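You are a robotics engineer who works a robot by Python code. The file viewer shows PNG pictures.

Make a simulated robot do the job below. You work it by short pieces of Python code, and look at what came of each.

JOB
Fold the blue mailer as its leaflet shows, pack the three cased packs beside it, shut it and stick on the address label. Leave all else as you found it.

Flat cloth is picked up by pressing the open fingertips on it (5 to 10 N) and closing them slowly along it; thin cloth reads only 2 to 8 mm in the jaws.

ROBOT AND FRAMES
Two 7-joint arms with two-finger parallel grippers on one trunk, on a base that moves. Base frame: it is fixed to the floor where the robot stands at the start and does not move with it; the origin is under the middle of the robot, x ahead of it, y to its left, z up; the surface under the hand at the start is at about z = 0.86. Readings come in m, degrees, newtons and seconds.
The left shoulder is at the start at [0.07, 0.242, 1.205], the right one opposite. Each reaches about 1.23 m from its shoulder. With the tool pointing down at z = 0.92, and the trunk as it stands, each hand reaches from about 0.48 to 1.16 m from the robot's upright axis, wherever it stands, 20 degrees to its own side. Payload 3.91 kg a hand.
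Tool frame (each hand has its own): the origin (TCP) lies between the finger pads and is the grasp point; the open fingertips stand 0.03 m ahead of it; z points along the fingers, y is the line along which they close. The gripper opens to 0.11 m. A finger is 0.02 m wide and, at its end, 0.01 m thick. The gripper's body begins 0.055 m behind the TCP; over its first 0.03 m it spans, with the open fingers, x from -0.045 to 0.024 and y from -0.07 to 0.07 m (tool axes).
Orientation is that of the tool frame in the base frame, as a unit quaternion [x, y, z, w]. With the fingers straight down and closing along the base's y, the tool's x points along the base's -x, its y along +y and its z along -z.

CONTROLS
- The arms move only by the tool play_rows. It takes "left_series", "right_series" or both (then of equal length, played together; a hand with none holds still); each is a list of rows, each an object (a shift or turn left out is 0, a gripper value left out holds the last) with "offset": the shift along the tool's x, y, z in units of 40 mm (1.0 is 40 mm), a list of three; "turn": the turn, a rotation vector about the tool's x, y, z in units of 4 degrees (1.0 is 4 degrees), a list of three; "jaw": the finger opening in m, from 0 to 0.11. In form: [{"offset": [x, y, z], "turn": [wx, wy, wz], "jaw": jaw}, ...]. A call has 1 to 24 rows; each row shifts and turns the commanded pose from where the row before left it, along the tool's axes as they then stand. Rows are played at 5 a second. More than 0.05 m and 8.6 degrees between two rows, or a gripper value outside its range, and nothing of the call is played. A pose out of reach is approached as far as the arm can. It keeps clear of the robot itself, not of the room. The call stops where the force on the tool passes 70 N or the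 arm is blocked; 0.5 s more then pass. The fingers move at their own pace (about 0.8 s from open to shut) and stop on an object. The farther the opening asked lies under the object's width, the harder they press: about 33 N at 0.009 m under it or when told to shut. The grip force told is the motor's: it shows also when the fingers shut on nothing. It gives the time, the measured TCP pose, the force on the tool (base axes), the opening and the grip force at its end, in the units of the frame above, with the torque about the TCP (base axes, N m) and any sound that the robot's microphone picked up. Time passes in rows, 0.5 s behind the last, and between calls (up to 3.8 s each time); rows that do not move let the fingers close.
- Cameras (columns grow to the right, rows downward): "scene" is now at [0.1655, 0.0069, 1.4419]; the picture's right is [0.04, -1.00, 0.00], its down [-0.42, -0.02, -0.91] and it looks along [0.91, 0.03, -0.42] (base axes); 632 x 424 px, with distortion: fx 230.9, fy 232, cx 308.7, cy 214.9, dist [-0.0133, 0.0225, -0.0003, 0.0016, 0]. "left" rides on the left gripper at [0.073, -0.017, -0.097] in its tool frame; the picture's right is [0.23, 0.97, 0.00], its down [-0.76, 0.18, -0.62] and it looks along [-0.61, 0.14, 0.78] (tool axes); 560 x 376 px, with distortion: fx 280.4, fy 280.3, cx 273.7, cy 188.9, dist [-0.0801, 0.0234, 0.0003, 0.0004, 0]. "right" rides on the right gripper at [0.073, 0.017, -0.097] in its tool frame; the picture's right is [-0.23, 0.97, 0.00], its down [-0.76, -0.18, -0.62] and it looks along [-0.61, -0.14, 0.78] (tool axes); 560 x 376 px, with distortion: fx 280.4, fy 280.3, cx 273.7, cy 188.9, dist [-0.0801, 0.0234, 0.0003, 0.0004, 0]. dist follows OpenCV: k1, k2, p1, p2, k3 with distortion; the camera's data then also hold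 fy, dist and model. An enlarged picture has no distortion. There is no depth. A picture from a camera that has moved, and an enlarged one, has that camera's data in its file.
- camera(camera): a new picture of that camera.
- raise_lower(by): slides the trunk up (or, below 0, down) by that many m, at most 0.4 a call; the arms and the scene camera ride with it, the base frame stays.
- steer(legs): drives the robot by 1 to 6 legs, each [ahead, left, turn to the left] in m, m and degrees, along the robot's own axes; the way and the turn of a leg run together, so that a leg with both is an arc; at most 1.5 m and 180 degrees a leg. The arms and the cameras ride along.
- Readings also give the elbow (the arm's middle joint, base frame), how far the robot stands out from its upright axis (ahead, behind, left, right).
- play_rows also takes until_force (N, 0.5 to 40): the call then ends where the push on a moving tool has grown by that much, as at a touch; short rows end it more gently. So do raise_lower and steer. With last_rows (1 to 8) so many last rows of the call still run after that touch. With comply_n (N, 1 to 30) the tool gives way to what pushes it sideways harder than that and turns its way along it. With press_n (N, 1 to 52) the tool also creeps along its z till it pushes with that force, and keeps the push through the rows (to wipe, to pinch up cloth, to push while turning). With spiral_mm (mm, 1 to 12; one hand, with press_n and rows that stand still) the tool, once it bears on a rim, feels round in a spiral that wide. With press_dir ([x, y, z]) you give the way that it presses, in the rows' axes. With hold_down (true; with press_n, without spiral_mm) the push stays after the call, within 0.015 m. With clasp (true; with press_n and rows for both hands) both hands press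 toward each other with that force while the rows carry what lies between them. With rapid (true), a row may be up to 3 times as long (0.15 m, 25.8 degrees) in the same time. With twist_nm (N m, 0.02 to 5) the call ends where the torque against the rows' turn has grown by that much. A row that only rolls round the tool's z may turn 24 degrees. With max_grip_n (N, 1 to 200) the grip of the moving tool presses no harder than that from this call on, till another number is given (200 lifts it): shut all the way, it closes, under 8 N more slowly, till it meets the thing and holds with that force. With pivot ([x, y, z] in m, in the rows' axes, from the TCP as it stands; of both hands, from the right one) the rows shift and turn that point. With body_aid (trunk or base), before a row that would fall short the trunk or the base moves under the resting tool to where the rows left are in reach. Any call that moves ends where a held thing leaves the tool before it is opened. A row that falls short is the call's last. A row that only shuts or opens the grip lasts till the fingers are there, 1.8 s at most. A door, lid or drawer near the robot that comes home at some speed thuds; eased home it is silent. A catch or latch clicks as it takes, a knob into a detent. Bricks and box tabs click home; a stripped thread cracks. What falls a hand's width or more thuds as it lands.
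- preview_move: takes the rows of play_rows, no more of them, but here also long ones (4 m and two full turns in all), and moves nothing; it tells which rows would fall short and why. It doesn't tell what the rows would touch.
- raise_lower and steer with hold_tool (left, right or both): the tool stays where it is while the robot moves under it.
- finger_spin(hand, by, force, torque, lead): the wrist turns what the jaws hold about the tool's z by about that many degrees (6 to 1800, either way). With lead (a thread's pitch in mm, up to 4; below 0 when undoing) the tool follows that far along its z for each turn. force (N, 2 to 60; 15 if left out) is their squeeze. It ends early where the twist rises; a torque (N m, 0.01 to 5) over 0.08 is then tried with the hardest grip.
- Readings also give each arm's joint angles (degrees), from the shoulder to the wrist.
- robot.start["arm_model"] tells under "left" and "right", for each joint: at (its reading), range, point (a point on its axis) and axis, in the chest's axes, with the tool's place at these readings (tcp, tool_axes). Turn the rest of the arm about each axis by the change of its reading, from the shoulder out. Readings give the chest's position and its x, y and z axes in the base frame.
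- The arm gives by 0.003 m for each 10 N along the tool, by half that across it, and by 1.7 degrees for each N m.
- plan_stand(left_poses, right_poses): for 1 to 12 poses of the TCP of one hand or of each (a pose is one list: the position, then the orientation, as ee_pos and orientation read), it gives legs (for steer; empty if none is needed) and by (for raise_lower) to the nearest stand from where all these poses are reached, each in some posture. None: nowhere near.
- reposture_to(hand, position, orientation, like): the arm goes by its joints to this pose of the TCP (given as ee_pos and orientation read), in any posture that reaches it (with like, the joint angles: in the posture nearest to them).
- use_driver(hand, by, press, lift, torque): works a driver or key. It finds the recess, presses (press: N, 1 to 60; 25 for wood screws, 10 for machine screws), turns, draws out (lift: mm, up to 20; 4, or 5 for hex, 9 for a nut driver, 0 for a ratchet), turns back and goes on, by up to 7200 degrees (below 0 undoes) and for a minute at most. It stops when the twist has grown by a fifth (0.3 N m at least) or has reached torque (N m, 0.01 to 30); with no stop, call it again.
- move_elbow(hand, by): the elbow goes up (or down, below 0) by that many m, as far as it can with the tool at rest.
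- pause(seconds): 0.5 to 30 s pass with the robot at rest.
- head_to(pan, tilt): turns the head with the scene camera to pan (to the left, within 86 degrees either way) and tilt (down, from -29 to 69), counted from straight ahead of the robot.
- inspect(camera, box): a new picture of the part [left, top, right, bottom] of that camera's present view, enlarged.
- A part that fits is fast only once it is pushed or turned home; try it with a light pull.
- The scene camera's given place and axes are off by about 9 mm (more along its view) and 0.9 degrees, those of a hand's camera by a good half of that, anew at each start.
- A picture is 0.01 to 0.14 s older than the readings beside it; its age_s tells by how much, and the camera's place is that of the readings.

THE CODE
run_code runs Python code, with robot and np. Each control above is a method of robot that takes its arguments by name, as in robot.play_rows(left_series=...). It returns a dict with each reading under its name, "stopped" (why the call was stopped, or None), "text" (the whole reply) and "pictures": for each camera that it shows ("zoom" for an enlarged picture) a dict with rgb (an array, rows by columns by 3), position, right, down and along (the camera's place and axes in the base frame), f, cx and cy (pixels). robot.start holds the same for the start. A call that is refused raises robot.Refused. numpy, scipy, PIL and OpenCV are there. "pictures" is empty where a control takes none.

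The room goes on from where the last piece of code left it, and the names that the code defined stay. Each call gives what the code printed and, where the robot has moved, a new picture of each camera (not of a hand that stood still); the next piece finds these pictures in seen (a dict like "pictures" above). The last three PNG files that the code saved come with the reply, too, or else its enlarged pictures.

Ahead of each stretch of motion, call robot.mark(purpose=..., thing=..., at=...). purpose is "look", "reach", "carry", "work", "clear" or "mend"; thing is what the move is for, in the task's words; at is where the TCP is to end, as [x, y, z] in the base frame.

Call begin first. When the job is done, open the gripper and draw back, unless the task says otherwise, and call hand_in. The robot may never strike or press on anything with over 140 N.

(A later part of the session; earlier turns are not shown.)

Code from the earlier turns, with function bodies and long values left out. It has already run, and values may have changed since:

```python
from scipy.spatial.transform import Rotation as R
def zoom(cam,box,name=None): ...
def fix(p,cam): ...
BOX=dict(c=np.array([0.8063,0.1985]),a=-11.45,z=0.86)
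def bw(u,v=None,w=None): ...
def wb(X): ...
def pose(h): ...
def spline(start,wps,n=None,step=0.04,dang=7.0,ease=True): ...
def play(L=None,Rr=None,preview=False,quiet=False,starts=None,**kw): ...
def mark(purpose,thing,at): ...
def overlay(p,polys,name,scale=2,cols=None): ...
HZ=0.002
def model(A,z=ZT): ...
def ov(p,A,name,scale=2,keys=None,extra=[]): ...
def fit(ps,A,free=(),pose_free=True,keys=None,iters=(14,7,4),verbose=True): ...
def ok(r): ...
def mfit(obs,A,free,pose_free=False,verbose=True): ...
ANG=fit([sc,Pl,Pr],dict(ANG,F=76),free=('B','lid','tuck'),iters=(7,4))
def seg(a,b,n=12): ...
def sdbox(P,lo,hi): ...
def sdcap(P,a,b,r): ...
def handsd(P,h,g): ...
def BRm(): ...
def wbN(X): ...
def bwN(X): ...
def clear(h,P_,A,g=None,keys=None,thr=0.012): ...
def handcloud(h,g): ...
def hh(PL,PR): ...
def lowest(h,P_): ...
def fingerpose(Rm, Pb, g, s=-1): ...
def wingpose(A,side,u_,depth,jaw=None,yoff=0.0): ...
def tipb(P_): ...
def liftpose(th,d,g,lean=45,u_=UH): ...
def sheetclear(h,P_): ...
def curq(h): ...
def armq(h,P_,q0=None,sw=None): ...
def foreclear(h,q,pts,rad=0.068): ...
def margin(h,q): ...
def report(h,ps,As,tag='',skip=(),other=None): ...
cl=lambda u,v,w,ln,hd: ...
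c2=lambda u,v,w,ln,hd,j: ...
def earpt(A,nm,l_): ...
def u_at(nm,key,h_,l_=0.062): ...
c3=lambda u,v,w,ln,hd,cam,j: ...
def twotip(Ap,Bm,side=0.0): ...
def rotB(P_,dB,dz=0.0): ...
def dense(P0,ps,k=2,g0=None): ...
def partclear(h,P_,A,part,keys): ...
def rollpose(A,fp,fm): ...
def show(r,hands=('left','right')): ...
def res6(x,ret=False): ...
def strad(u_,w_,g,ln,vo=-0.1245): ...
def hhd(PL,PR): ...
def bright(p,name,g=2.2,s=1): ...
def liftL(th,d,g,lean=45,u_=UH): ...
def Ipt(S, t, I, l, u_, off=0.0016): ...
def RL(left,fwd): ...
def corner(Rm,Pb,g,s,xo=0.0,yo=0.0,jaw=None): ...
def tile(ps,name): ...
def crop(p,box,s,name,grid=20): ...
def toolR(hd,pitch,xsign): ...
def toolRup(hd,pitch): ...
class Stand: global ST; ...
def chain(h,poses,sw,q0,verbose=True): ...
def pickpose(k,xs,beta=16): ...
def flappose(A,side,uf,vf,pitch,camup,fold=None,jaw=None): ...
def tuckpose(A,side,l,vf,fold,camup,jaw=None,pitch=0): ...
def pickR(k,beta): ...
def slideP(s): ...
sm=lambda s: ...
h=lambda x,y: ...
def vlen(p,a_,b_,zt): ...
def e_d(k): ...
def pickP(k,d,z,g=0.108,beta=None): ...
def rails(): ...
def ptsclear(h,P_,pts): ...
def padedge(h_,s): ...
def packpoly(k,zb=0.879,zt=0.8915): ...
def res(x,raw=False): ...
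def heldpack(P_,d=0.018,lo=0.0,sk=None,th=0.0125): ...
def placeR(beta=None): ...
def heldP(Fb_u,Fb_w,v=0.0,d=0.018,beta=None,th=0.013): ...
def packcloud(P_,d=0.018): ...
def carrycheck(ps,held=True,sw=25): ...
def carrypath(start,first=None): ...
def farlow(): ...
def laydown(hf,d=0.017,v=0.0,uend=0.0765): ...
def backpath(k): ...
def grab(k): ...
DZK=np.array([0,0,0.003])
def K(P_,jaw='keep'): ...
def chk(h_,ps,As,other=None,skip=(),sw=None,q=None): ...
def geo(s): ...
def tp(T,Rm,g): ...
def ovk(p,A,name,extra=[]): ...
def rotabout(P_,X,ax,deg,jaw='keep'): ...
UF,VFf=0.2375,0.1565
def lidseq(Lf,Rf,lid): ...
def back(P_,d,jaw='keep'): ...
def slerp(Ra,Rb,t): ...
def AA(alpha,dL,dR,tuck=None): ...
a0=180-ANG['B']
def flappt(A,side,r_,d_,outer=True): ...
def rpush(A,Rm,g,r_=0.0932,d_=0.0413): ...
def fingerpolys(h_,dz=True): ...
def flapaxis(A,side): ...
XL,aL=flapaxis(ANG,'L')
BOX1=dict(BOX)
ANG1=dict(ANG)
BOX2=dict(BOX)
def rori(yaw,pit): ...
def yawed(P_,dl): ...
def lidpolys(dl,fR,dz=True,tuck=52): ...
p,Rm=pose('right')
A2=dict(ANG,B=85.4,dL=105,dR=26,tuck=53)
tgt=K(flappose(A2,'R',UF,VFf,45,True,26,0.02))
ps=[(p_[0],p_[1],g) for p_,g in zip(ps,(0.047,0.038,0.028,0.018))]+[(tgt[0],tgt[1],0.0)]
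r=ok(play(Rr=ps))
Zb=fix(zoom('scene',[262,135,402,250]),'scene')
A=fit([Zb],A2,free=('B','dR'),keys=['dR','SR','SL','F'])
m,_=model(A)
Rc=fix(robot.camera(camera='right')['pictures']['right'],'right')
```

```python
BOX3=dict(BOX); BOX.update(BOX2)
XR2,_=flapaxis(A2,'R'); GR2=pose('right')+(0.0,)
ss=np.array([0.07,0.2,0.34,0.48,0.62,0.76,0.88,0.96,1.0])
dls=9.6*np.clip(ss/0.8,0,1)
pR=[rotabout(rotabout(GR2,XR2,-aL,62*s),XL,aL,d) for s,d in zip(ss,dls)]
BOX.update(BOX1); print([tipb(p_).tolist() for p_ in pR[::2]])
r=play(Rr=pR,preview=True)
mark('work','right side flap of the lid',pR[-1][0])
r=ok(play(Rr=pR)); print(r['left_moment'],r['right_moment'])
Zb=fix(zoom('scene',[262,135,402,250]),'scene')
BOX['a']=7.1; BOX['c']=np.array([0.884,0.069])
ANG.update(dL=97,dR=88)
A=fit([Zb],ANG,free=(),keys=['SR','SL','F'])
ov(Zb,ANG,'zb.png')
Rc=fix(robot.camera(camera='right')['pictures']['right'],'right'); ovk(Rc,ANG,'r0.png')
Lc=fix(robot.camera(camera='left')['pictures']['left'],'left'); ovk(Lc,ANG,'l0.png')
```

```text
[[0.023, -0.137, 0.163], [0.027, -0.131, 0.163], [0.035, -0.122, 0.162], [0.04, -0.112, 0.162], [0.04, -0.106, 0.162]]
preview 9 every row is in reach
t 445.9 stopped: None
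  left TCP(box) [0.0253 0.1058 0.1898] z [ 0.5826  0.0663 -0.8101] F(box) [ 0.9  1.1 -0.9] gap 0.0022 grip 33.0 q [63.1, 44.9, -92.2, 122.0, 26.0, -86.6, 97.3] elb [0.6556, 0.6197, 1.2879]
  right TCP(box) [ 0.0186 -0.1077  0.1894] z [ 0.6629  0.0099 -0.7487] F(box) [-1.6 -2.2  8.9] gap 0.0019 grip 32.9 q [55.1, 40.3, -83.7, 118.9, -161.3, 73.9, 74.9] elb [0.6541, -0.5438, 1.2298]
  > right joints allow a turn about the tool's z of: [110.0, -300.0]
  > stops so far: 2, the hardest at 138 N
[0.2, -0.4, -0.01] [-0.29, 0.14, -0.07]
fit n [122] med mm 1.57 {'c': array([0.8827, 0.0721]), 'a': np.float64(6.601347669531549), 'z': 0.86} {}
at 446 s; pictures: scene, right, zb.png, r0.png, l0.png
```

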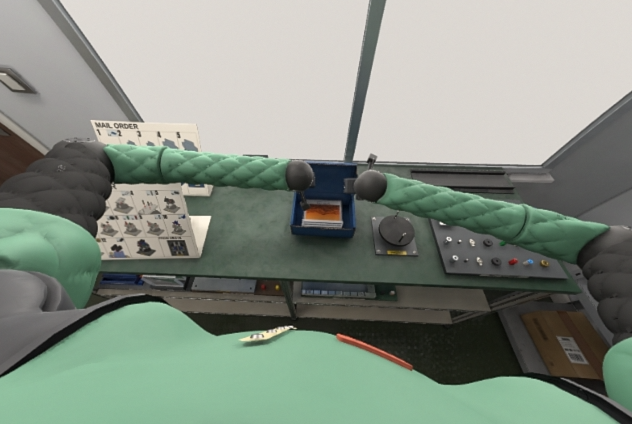

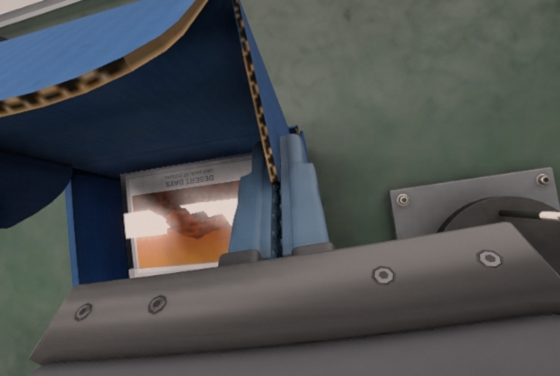

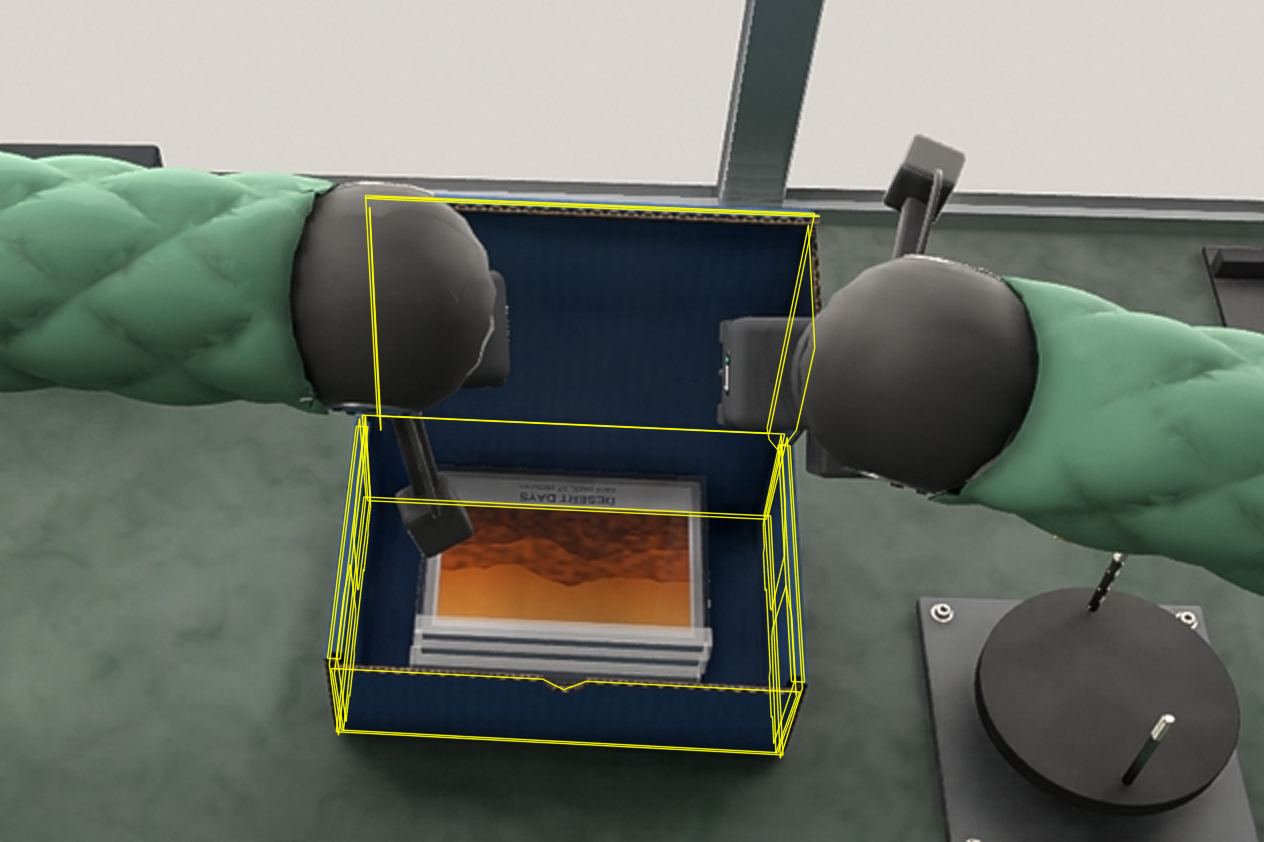

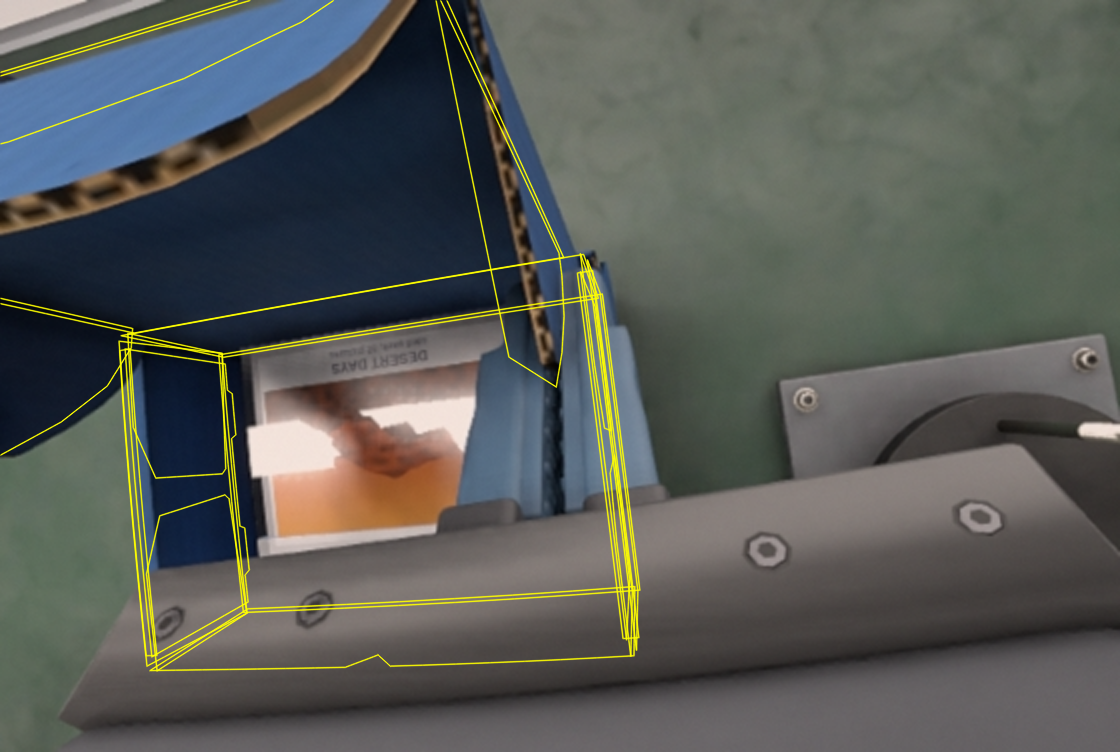

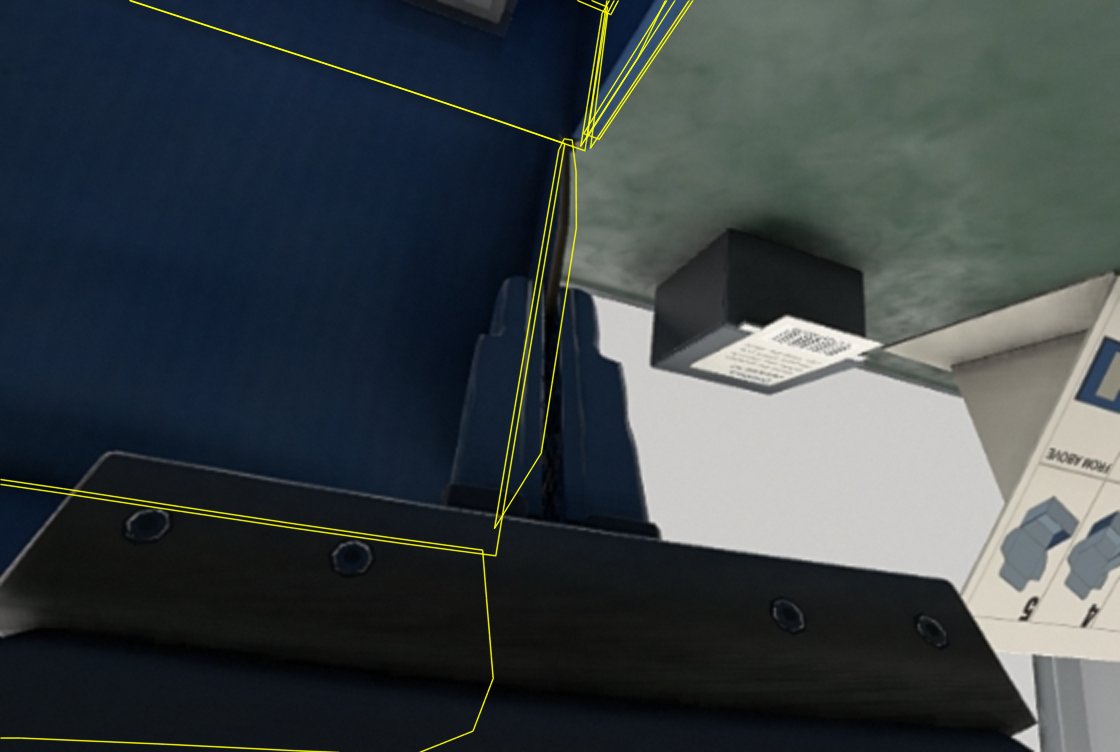

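```python
BOX4=dict(BOX)
for tk in (55,60):
    pass
m1,_=model(dict(ANG,tuck=58)); m2,_=model(dict(ANG,tuck=64))
overlay(Rc,[bw(m1['tuck'])+DZK,bw(m2['tuck'])+DZK],'r0.png')
print(tipb(pose('left')),tipb(pose('right')))
print('planned L',tipb(K(flappose(ANG,'L',UF,VFf,50,False,97,0))),'R',tipb(K(flappose(ANG,'R',UF,VFf,45,True,88,0))))
for h_,P_ in (('left',K(flappose(ANG,'L',UF,VFf,50,False,97,0))),('right',K(flappose(ANG,'R',UF,VFf,45,True,88,0)))):
    print(h_,np.round(np.degrees(BRm().T@R.from_matrix(pose(h_)[1]@P_[1].T).as_rotvec()),1))
print(clear('right',(pose('right')[0]-DZK,pose('right')[1],0.003),dict(ANG,tuck=58),thr=0.03))
print(clear('left',(pose('left')[0]-DZK,pose('left')[1],0.003),dict(ANG,tuck=58),thr=0.03))
print(wb(XL-DZK), BRm().T@aL)
```

```text
[0.043 0.1   0.165] [ 0.048 -0.115  0.167]
planned L [0.045 0.104 0.166] R [ 0.045 -0.111  0.166]
left [ 0.1 -0.1  1.2]
right [ 0.3 -0.8  1. ]
{'f+/dR': np.float64(3.9), 'f-/dR': np.float64(-4.7)}
{'body/tuck': np.float64(9.2), 'f+/dL': np.float64(-4.1), 'f-/dL': np.float64(3.5)}
[0.0913 0.1038 0.1594] [0.0749 0.0034 0.9972]
at 446 s; pictures: r0.png
```

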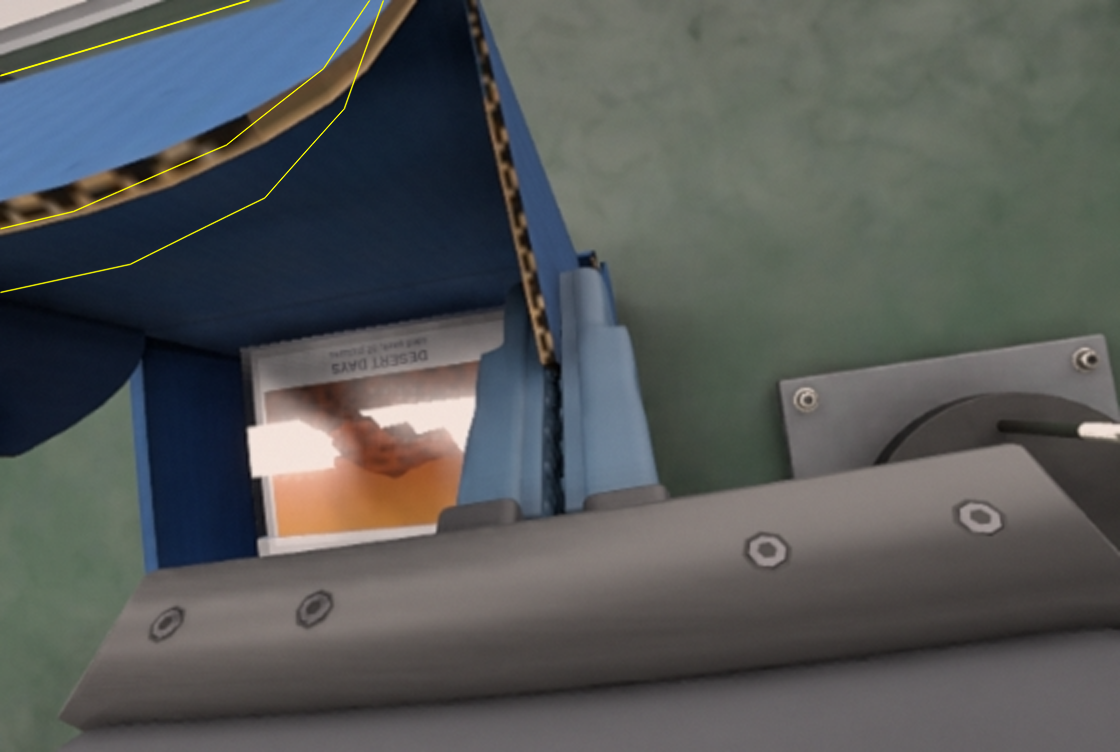

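```python
BOX['c']=bw(0.0005,-0.004,0)[:2]; BOX['a']=7.7
ANG.update(tuck=57,dL=97,dR=88)
# re-centre so that both pinches agree
d=np.mean([wb(pose('left')[0])-wb(K(flappose(ANG,'L',UF,VFf,50,False,97,0))[0]),wb(pose('right')[0])-wb(K(flappose(ANG,'R',UF,VFf,45,True,88,0))[0])],0)
BOX['c']=bw(d[0],d[1],0)[:2]; print(np.round(d,4),BOX); BOXH=dict(BOX)
print(np.round(wb(pose('left')[0])-wb(K(flappose(ANG,'L',UF,VFf,50,False,97,0))[0]),4),np.round(wb(pose('right')[0])-wb(K(flappose(ANG,'R',UF,VFf,45,True,88,0))[0]),4))
def lidaxis(A):
    T=model(A)[1]['B']; return bw(T[:3,:3]@np.array([0.1525,0,HZ])+T[:3,3])+DZK,-BRm()[:,1]
XLH,ALH=lidaxis(ANG); print(wb(XLH))
GL1=pose('left')+(0.0,); PR1=pose('right')
RC=dict(r_=0.092,d_=0.040)
print('corner offset',np.round(BRm().T@(PR1[0]-rpush(ANG,PR1[1],0.0032,**RC)[0])*1000,1))
Rend=rori(37,43)
al=[a0,a0,93.5,92,90,87,83.5,79.5,75.5,72.5,71]
tt=[0,0.08,0.22,0.37,0.52,0.67,0.8,0.9,0.97,1,1]
fr=[88,89,91,93,95,96,97,97,97,97,97]
gs=[0.012,0.018,0.024,0.03,0.036,0.042,0.048,0.052,0.052,0.052,0.052]
As=[AA(a,97,f) for a,f in zip(al,fr)]
pR=[(PR1[0],PR1[1],gs[0])]+[rpush(A,slerp(PR1[1],Rend,t),g,**RC) for A,t,g in list(zip(As,tt,gs))[1:]]
pL=[rotabout(GL1,XLH,ALH,a0-a) for a in al]
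q=chk('right',pR,As,other=pL)
As2=[AA(a,97,97) for a in (60,52,48)]
q=chk('right',[rpush(A,Rend,0.056,**RC) for A in As2],As2,q=q)
q=chk('left',[rotabout(GL1,XLH,ALH,a0-a) for a in (71,60,52,48)],[AA(71,97,97)]+As2,skip=('dL',))
```

```text
[-0.0002 -0.0009  0.0002] {'c': array([0.8836, 0.0672]), 'a': 7.7, 'z': 0.86}
[-0.0007  0.0001 -0.0004] [ 0.0007 -0.0001  0.0008]
[0.0852 0.     0.0776]
corner offset [ 1.  -0.1  1.2]
0 [ 0.046 -0.111  0.164] {'f+/dR': 4.4, 'f-/dR': 4.3} {} low 157 fore 93 m 3 [118, -161, 73, 74] 89 
1 [ 0.044 -0.104  0.163] {'f+/dR': 0.1} {} low 155 fore 95 m 4 [118, -160, 70, 71] 88 
2 [ 0.041 -0.1    0.162] {'f+/dR': 0.3} {} low 155 fore 97 m 6 [118, -158, 64, 64] 93 
3 [ 0.036 -0.097  0.162] {'f+/dR': 0.5} {} low 154 fore 98 m 10 [118, -154, 58, 55] 97 
4 [ 0.03  -0.095  0.161] {'f+/dR': 0.7} {} low 152 fore 97 m 15 [118, -149, 53, 46] 103 
5 [ 0.022 -0.094  0.159] {'f+/dR': 0.8} {} low 150 fore 95 m 22 [117, -142, 48, 35] 111 
6 [ 0.013 -0.093  0.156] {'f+/dR': 0.8} {} low 147 fore 94 m 27 [117, -136, 45, 24] 113 
7 [ 0.005 -0.094  0.152] {'f+/dR': 0.8} {} low 143 fore 93 m 28 [116, -130, 43, 15] 111 
8 [-0.002 -0.095  0.148] {'f+/dR': 0.8} {} low 139 fore 92 m 28 [116, -125, 42, 9] 113 
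9 [-0.006 -0.096  0.145] {'f+/dR': 0.8} {} low 135 fore 92 m 28 [116, -123, 42, 6] 113 
10 [-0.008 -0.096  0.143] {'f+/dR': 0.8} {} low 134 fore 91 m 28 [116, -124, 42, 6] 113 
0 [-0.022 -0.095  0.129] {'f+/dR': 0.8} {} low 119 fore 89 m 28 [116, -126, 41, 7]  
1 [-0.03  -0.095  0.117] {'f+/dR': 0.8} {} low 108 fore 90 m 28 [116, -127, 40, 7]  
2 [-0.033 -0.095  0.111] {'f+/dR': 0.8} {} low 101 fore 90 m 28 [116, -128, 40, 7]  
0 [0.013 0.104 0.139] {'body/tuck': 9.9} {} low 109 fore 80 m 21 [123, -7, -91, 107]  
1 [0.002 0.104 0.124] {'body/tuck': 9.9} {} low 64 fore 79 m 21 [121, -22, -94, 111]  
2 [-0.004  0.104  0.112] {'body/tuck': 9.9} {} low 32 fore 78 m 18 [118, -33, -97, 114]  
3 [-0.007  0.104  0.106] {'body/tuck': 9.9} {} low 15 fore 77 m 17 [116, -37, -98, 115]
at 446 s; pictures: none, as the robot has not moved
```

```python
fr=[88,89,91,93.5,96,98,99,99,99,99,99]
As=[AA(a,97,f) for a,f in zip(al,fr)]
pR=[(PR1[0],PR1[1],gs[0])]+[rpush(A,slerp(PR1[1],Rend,t),g,**RC) for A,t,g in list(zip(As,tt,gs))[1:]]
r=play(L=pL,Rr=pR,preview=True)
mark('work','lid',pL[-1][0])
r=ok(play(L=pL,Rr=pR)); print(r['left_moment'],r['right_moment'])
ANG.update(AA(71,97,97))
Zb=fix(zoom('scene',[262,135,402,250]),'scene'); ov(Zb,ANG,'zb.png')
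Rc=fix(seen['right'] if False else robot.camera(camera='right')['pictures']['right'],'right'); ovk(Rc,ANG,'r0.png')
Lc=fix(robot.camera(camera='left')['pictures']['left'],'left'); ovk(Lc,ANG,'l0.png')
```

```text
preview 11 every row is in reach
t 449.5 stopped: None
  left TCP(box) [-0.0145  0.1013  0.1576] z [ 0.8506  0.0809 -0.5196] F(box) [0.3 3.9 1.1] gap 0.0022 grip 33.1 q [56.7, 43.8, -99.7, 124.5, -7.0, -92.3, 108.0] elb [0.6342, 0.6076, 1.2436]
  right TCP(box) [-0.0182 -0.1115  0.1624] z [ 0.3857  0.5879 -0.711 ] F(box) [ 0.1 -2.1  0.5] gap 0.0521 grip 0.4 q [67.5, 49.4, -100.6, 116.6, -129.8, 28.9, 22.6] elb [0.6375, -0.6063, 1.3244]
  > left joints allow a turn about the tool's z of: [320.0, -140.0]
  > right joints allow a turn about the tool's z of: [220.0, -240.0]
  > stops so far: 2, the hardest at 138 N
[-0.16, 0.11, 0.08] [-0.01, -0.04, -0.1]
at 450 s; pictures: scene, right, left, zb.png, r0.png, l0.png
```

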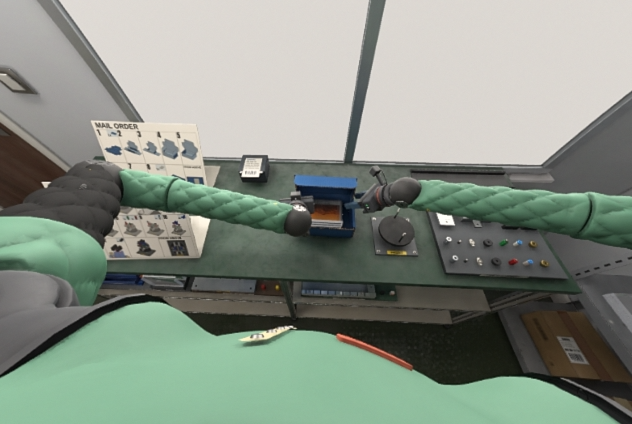

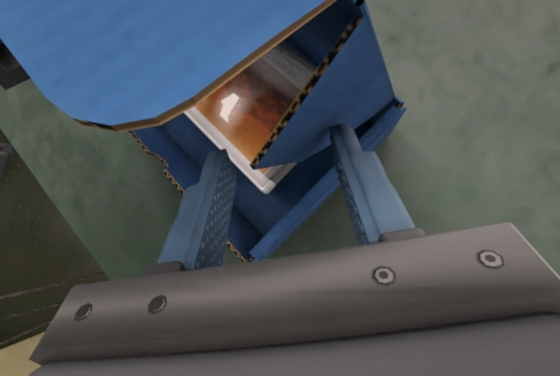

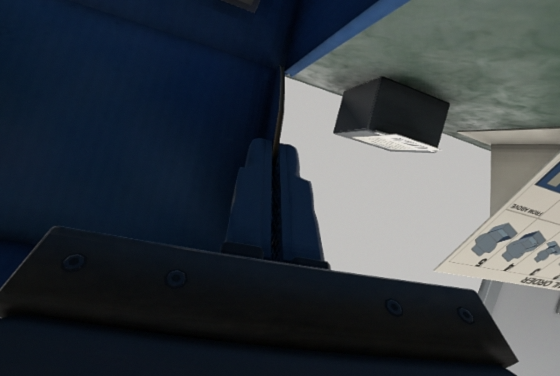

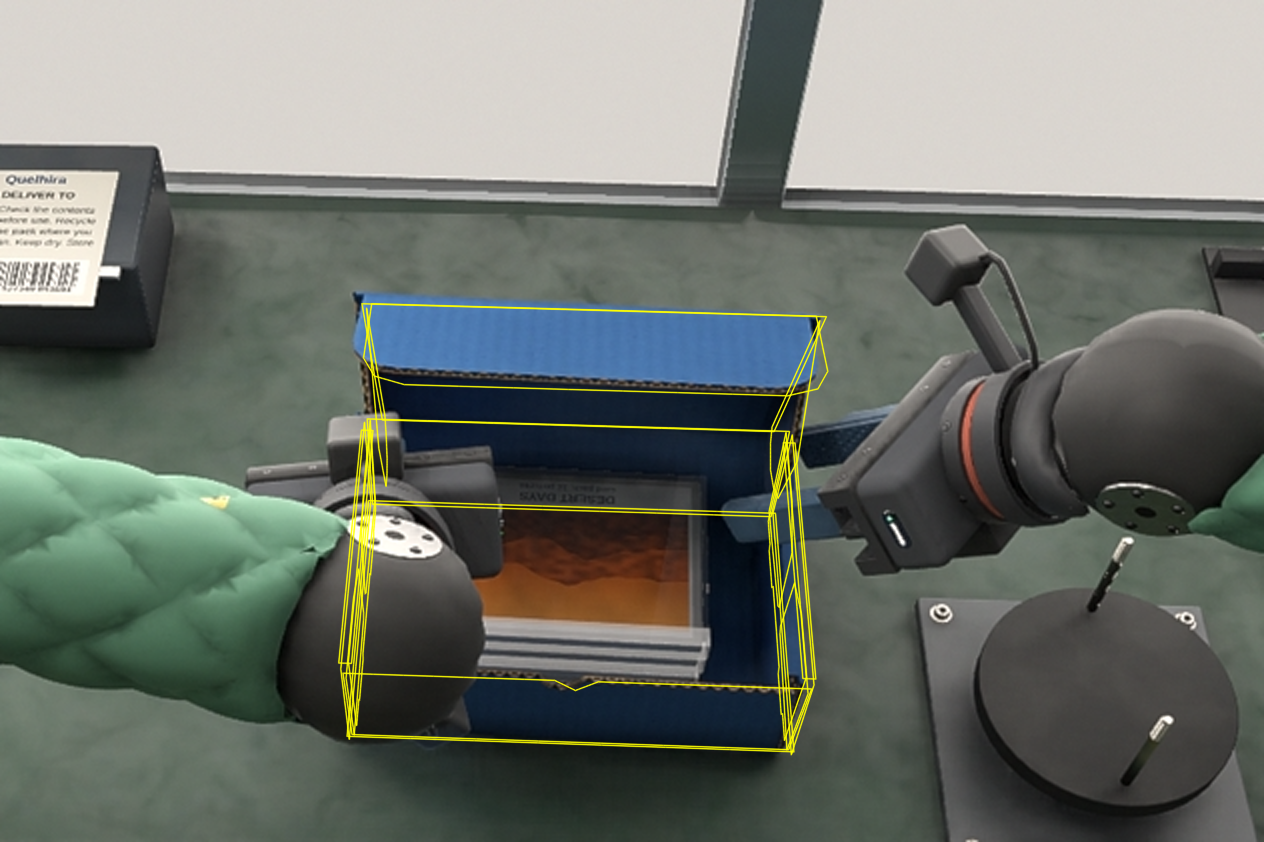

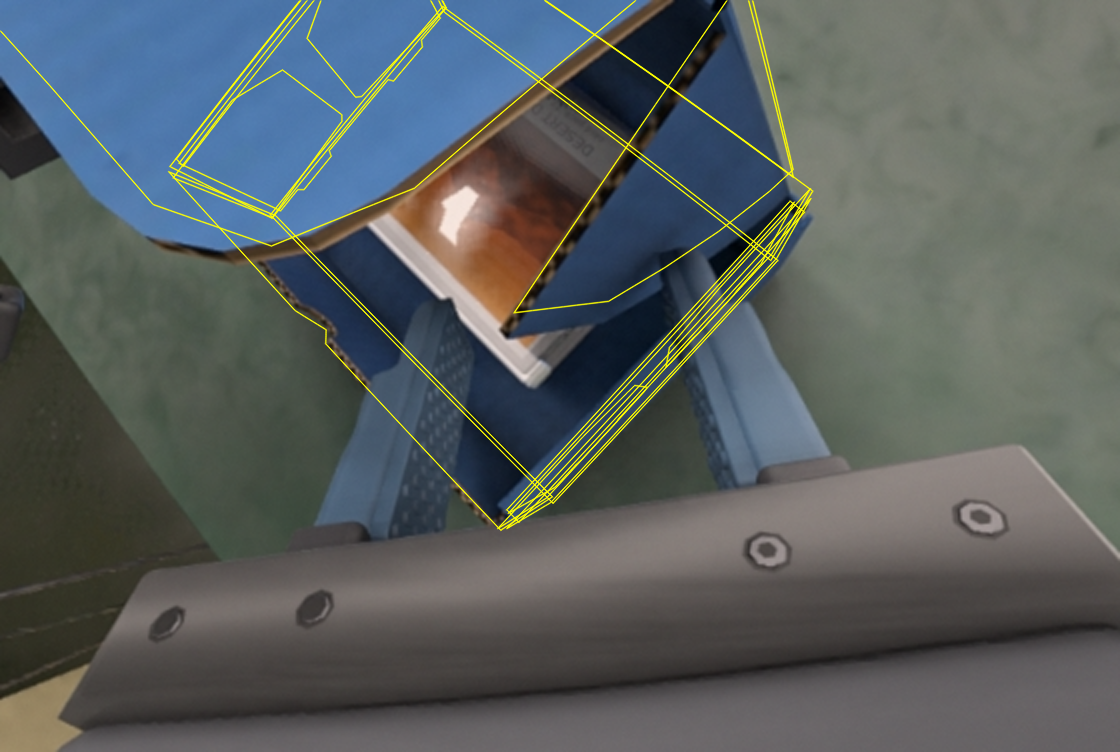

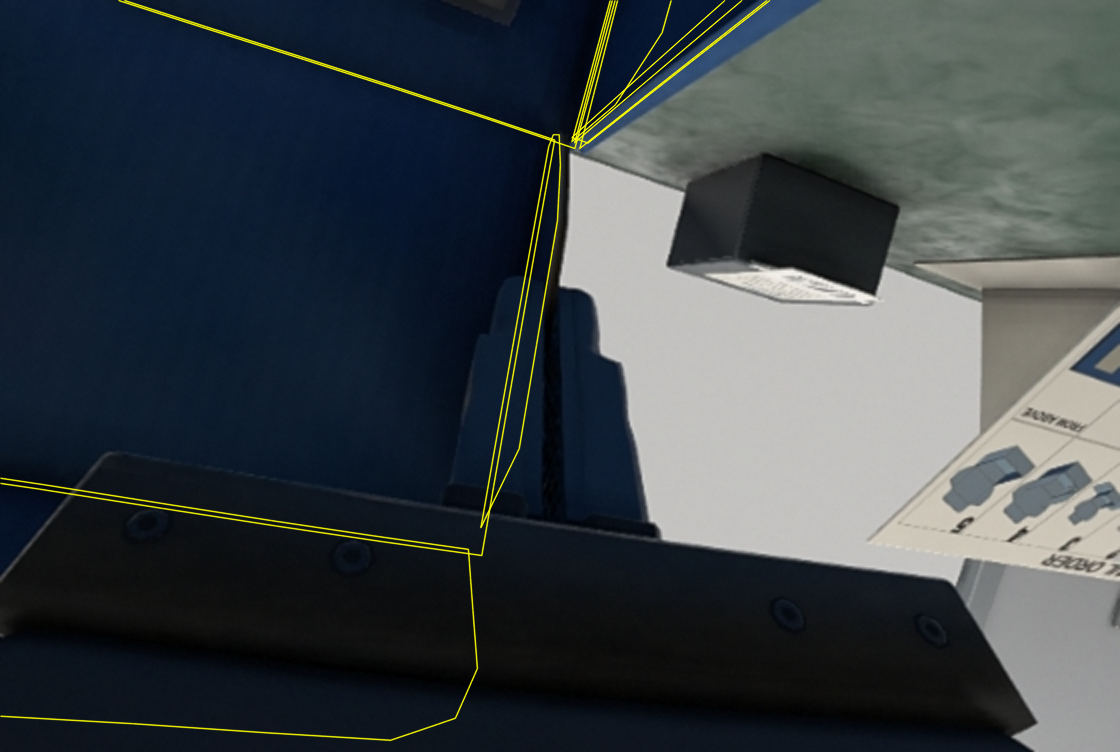

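```python
al=[69,65,61,57,53.5,50.5,48]
As=[AA(a,97,101) for a in al]
pR=[rpush(A,Rend,0.056,**RC) for A in As]
pL=[rotabout(GL1,XLH,ALH,a0-a) for a in al]
mark('work','lid',pL[-1][0])
r=ok(play(L=pL,Rr=pR,until_force=9)); print(r['left_moment'],r['right_moment'])
ANG.update(AA(48,97,97))
Zb=fix(zoom('scene',[262,145,402,260]),'scene'); ov(Zb,ANG,'zb.png')
Rc=fix(robot.camera(camera='right')['pictures']['right'],'right'); bright(Rc,'r0.png',0.7,2)
Lc=fix(robot.camera(camera='left')['pictures']['left'],'left'); bright(Lc,'l0.png',0.55,2)
```

```text
t 452.1 stopped: None
  left TCP(box) [-0.0352  0.1005  0.1142] z [ 0.9869  0.0773 -0.1416] F(box) [0.1 2.7 5.5] gap 0.0022 grip 33.3 q [51.6, 40.1, -107.9, 117.1, -37.0, -99.4, 116.7] elb [0.6243, 0.5848, 1.1989]
  right TCP(box) [-0.0451 -0.1104  0.1347] z [ 0.3879  0.5881 -0.7097] F(box) [-0.2 -1.4 -1. ] gap 0.0563 grip 0.7 q [63.8, 49.8, -100.4, 117.4, -135.8, 28.5, 25.7] elb [0.6285, -0.6092, 1.3061]
  > left joints allow a turn about the tool's z of: [320.0, -110.0]
  > right joints allow a turn about the tool's z of: [220.0, -240.0]
  > stops so far: 2, the hardest at 138 N
[-0.25, -0.27, -0.06] [-0.03, 0.0, -0.05]
at 452 s; pictures: scene, right, left, zb.png, r0.png, l0.png
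```

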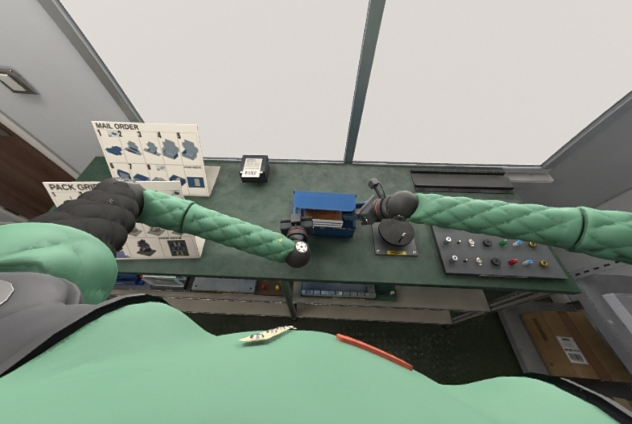

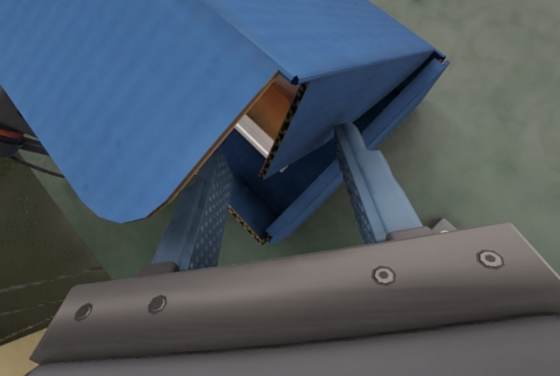

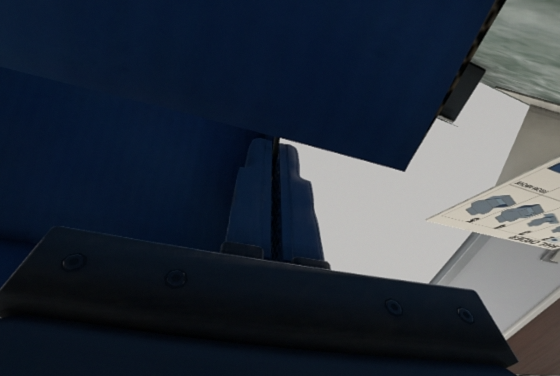

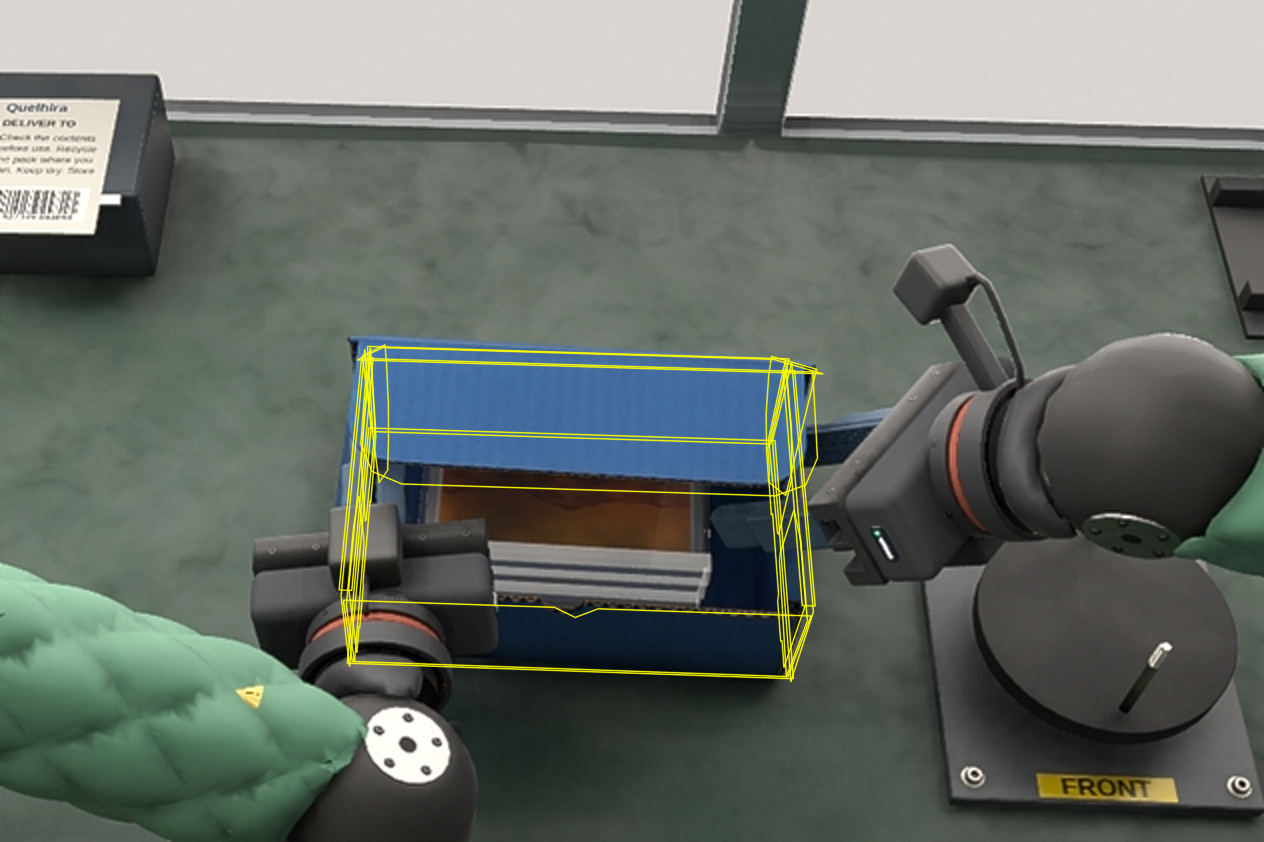

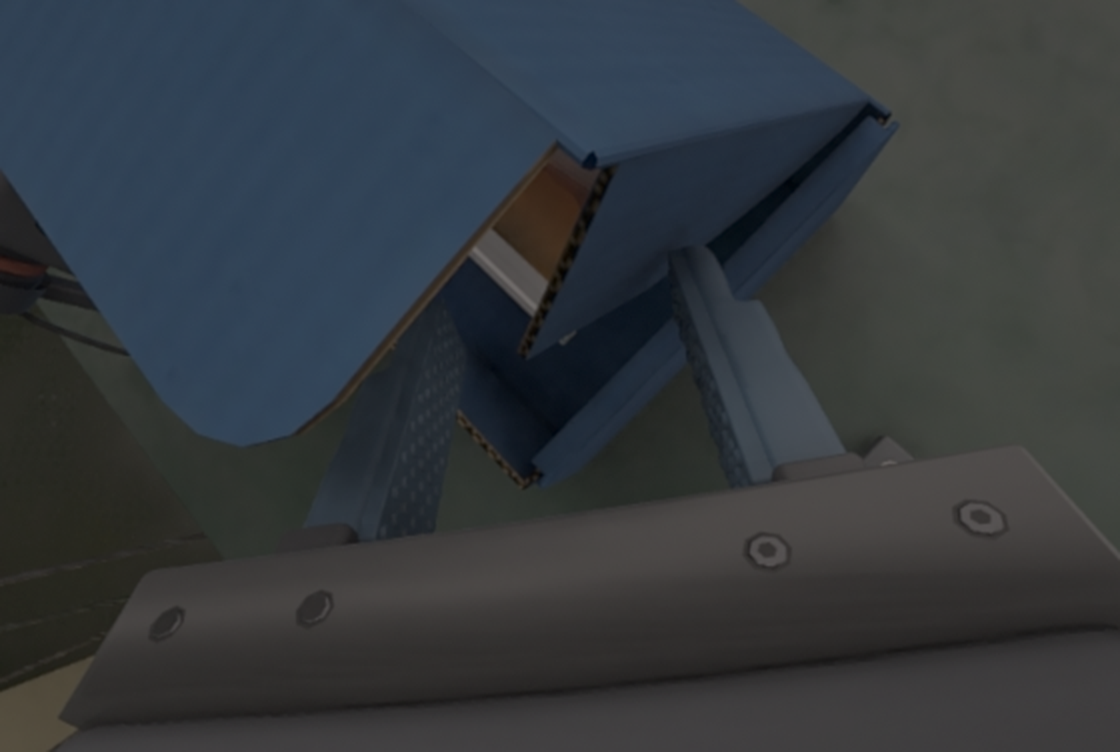

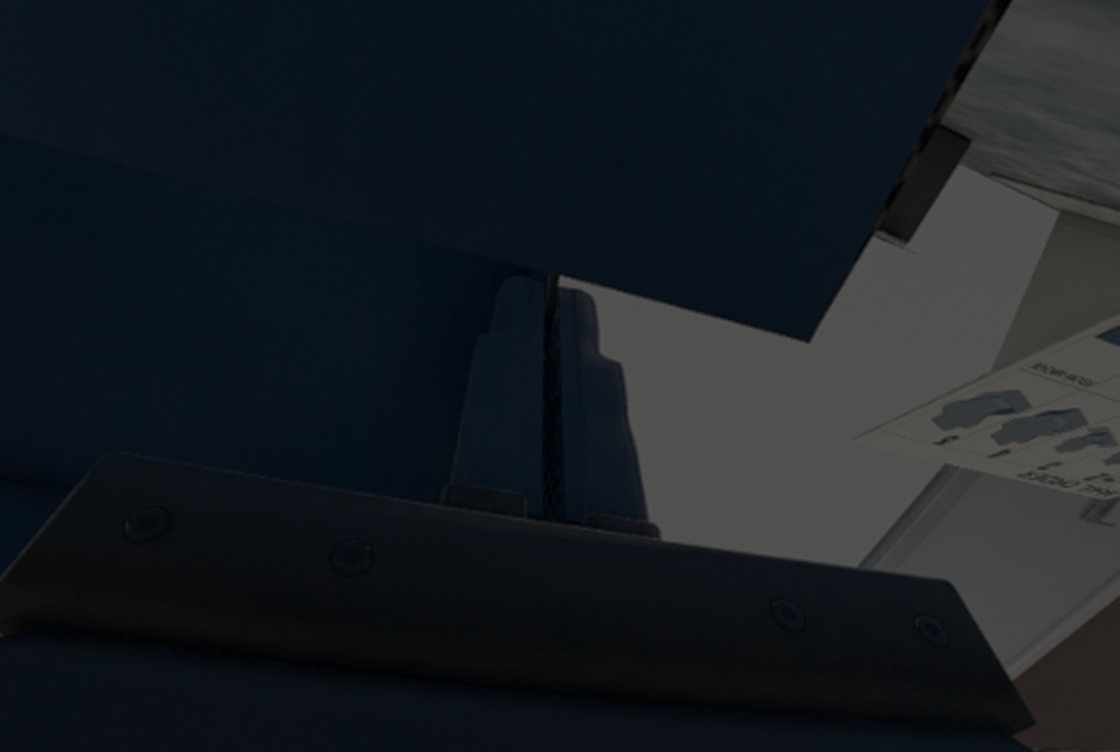

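```python
BOX.update(BOX4)
A=fit([Zb],dict(ANG,lid=ANG['lid']-2),free=('lid','tuck'),keys=['lid','tuck','F','SR','SL'])
BOXS=dict(BOX); ov(Zb,A,'zb.png'); ovk(Rc,A,'r0.png'); print(180-A['B']-A['lid'])
```

```text
fit n [183] med mm 0.3 {'c': array([0.8868, 0.0726]), 'a': np.float64(5.529367200979714), 'z': 0.86} {'lid': 44.4, 'tuck': 61.6}
49.9
at 452 s; pictures: zb.png, r0.png
```

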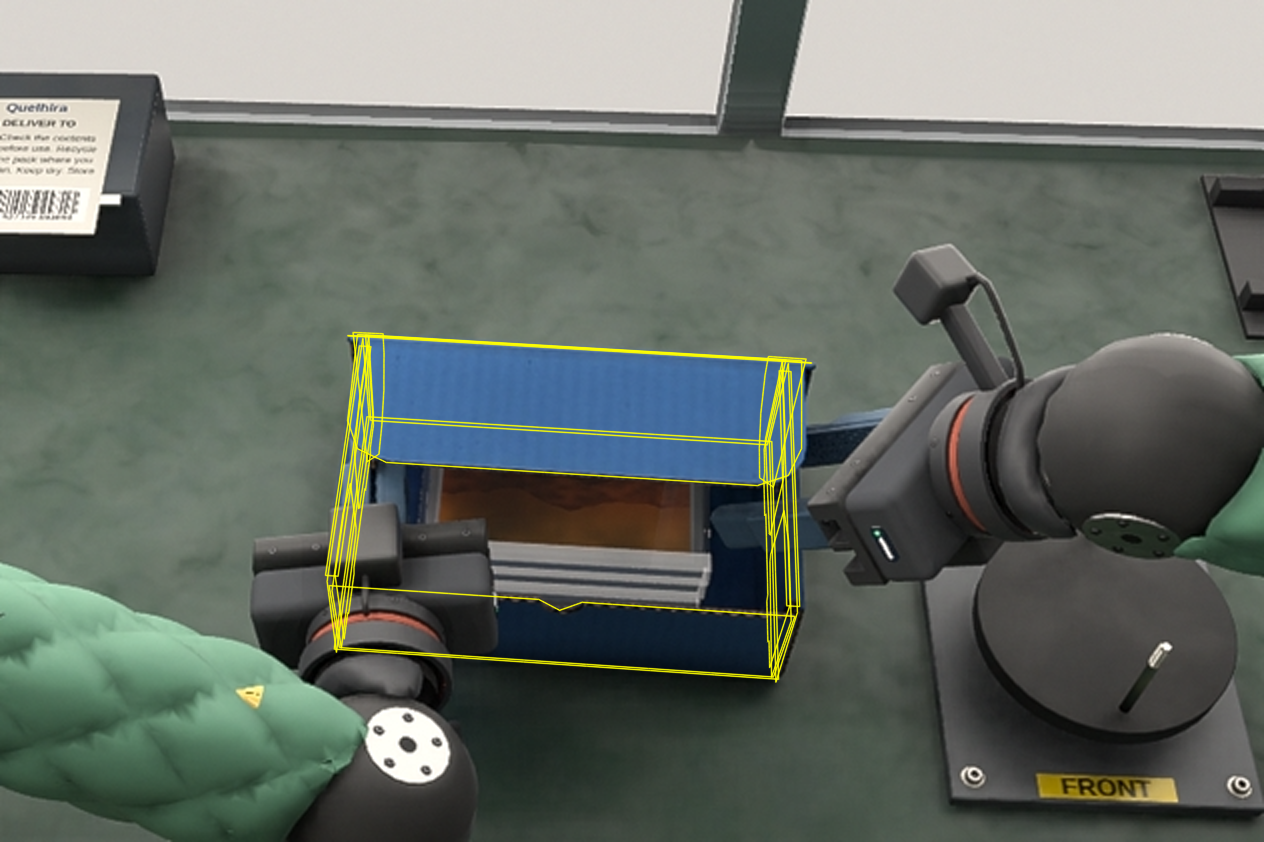

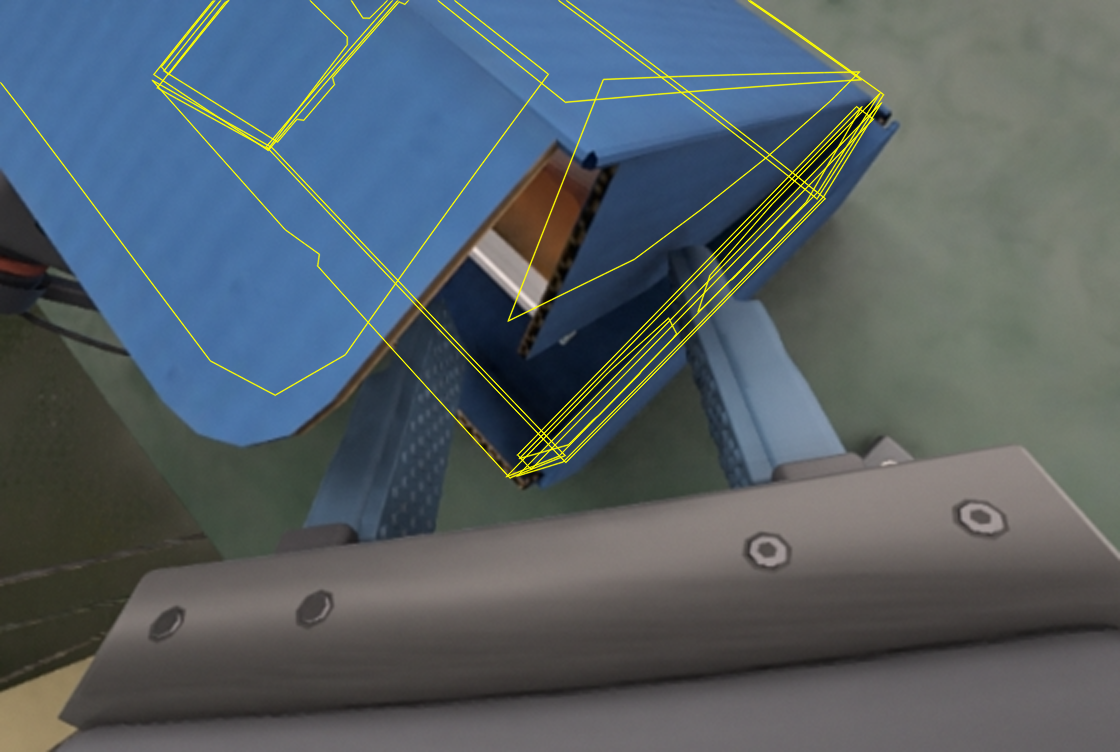

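```python
BOX['z']=0.863
obs=[(Rc,'lid',0.3065,-0.1095)+h(590,158),(Rc,'tuck',0.3085,-0.105)+h(558,146),(Rc,'tuck',0.372,-0.085)+h(200,432),(Rc,'dR',0.2765,-0.1733)+h(524,354),(Rc,'dR',0.298,-0.1115)+h(608,170),(Rc,'F',-0.1525,-0.118)+h(528,484),(Rc,'B',0.1525,-0.118)+h(886,118)]
Ah=mfit(obs,dict(A,dR=99),('lid','tuck','dR'),pose_free=True)
BOX['z']=0.86
print(180-Ah['B']-Ah['lid']); ovk(Rc,Ah,'r0.png')
print(tipb(pose('left')),tipb(K(flappose(Ah,'L',UF,VFf,50,False,97,0))))
```

```text
{'lid': 45.3, 'tuck': 57.5, 'dR': 98.7} [0.8809 0.0654] 7.61 res mm [-0.1  0.4 -1.   0.9 -0.1 -0.6 -0.6  0.5  1.4 -1.  -2.2  7.6  1.5 -5.7]
49.0
[-0.003  0.104  0.11 ] [-0.006  0.104  0.111]
at 452 s; pictures: r0.png
```

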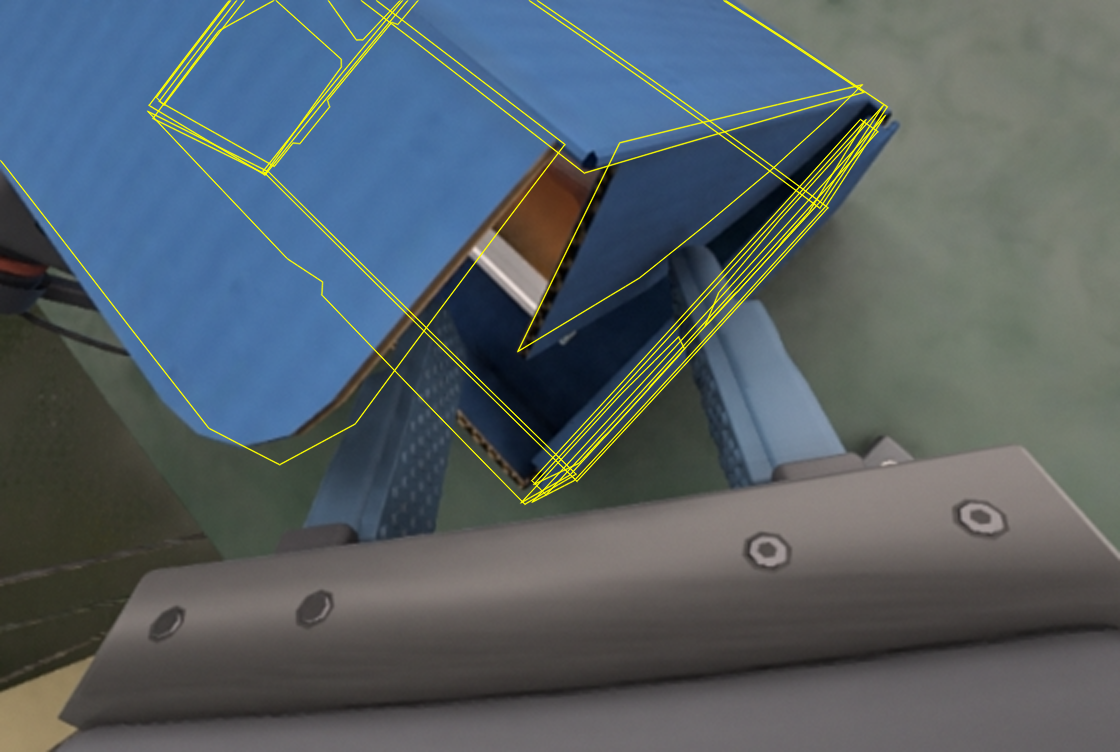

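```python
BOX['z']=0.863
Ah=mfit(obs,dict(Ah),('B','lid','tuck','dR'),pose_free=True)
BOX['z']=0.86; BOXH=dict(BOX)
print(180-Ah['B']-Ah['lid']); ovk(Rc,Ah,'r0.png')
print(tipb(pose('left')),tipb(K(flappose(Ah,'L',UF,VFf,50,False,97,0))))
As_=fit([Zb],Ah,free=('B','lid','tuck'),keys=['lid','tuck','F','SR','SL']); ov(Zb,As_,'zb.png'); BOXS=dict(BOX); BOX.update(BOXH)
```

```text
{'B': 94.1, 'lid': 35.6, 'tuck': 60.9, 'dR': 98.2} [0.8907 0.0659] 6.36 res mm [-0.7  0.1 -1.7  0.5 -0.2 -1.6 -2.4  1.7  0.9 -0.9  2.   1.5  1.2 -0.9]
50.300000000000004
[-0.015  0.105  0.11 ] [-0.016  0.104  0.113]
fit n [182] med mm 0.19 {'c': array([0.8861, 0.0728]), 'a': np.float64(5.5891400022142), 'z': 0.86} {'B': 84.8, 'lid': 45.5, 'tuck': 61.4}
at 452 s; pictures: r0.png, zb.png
```

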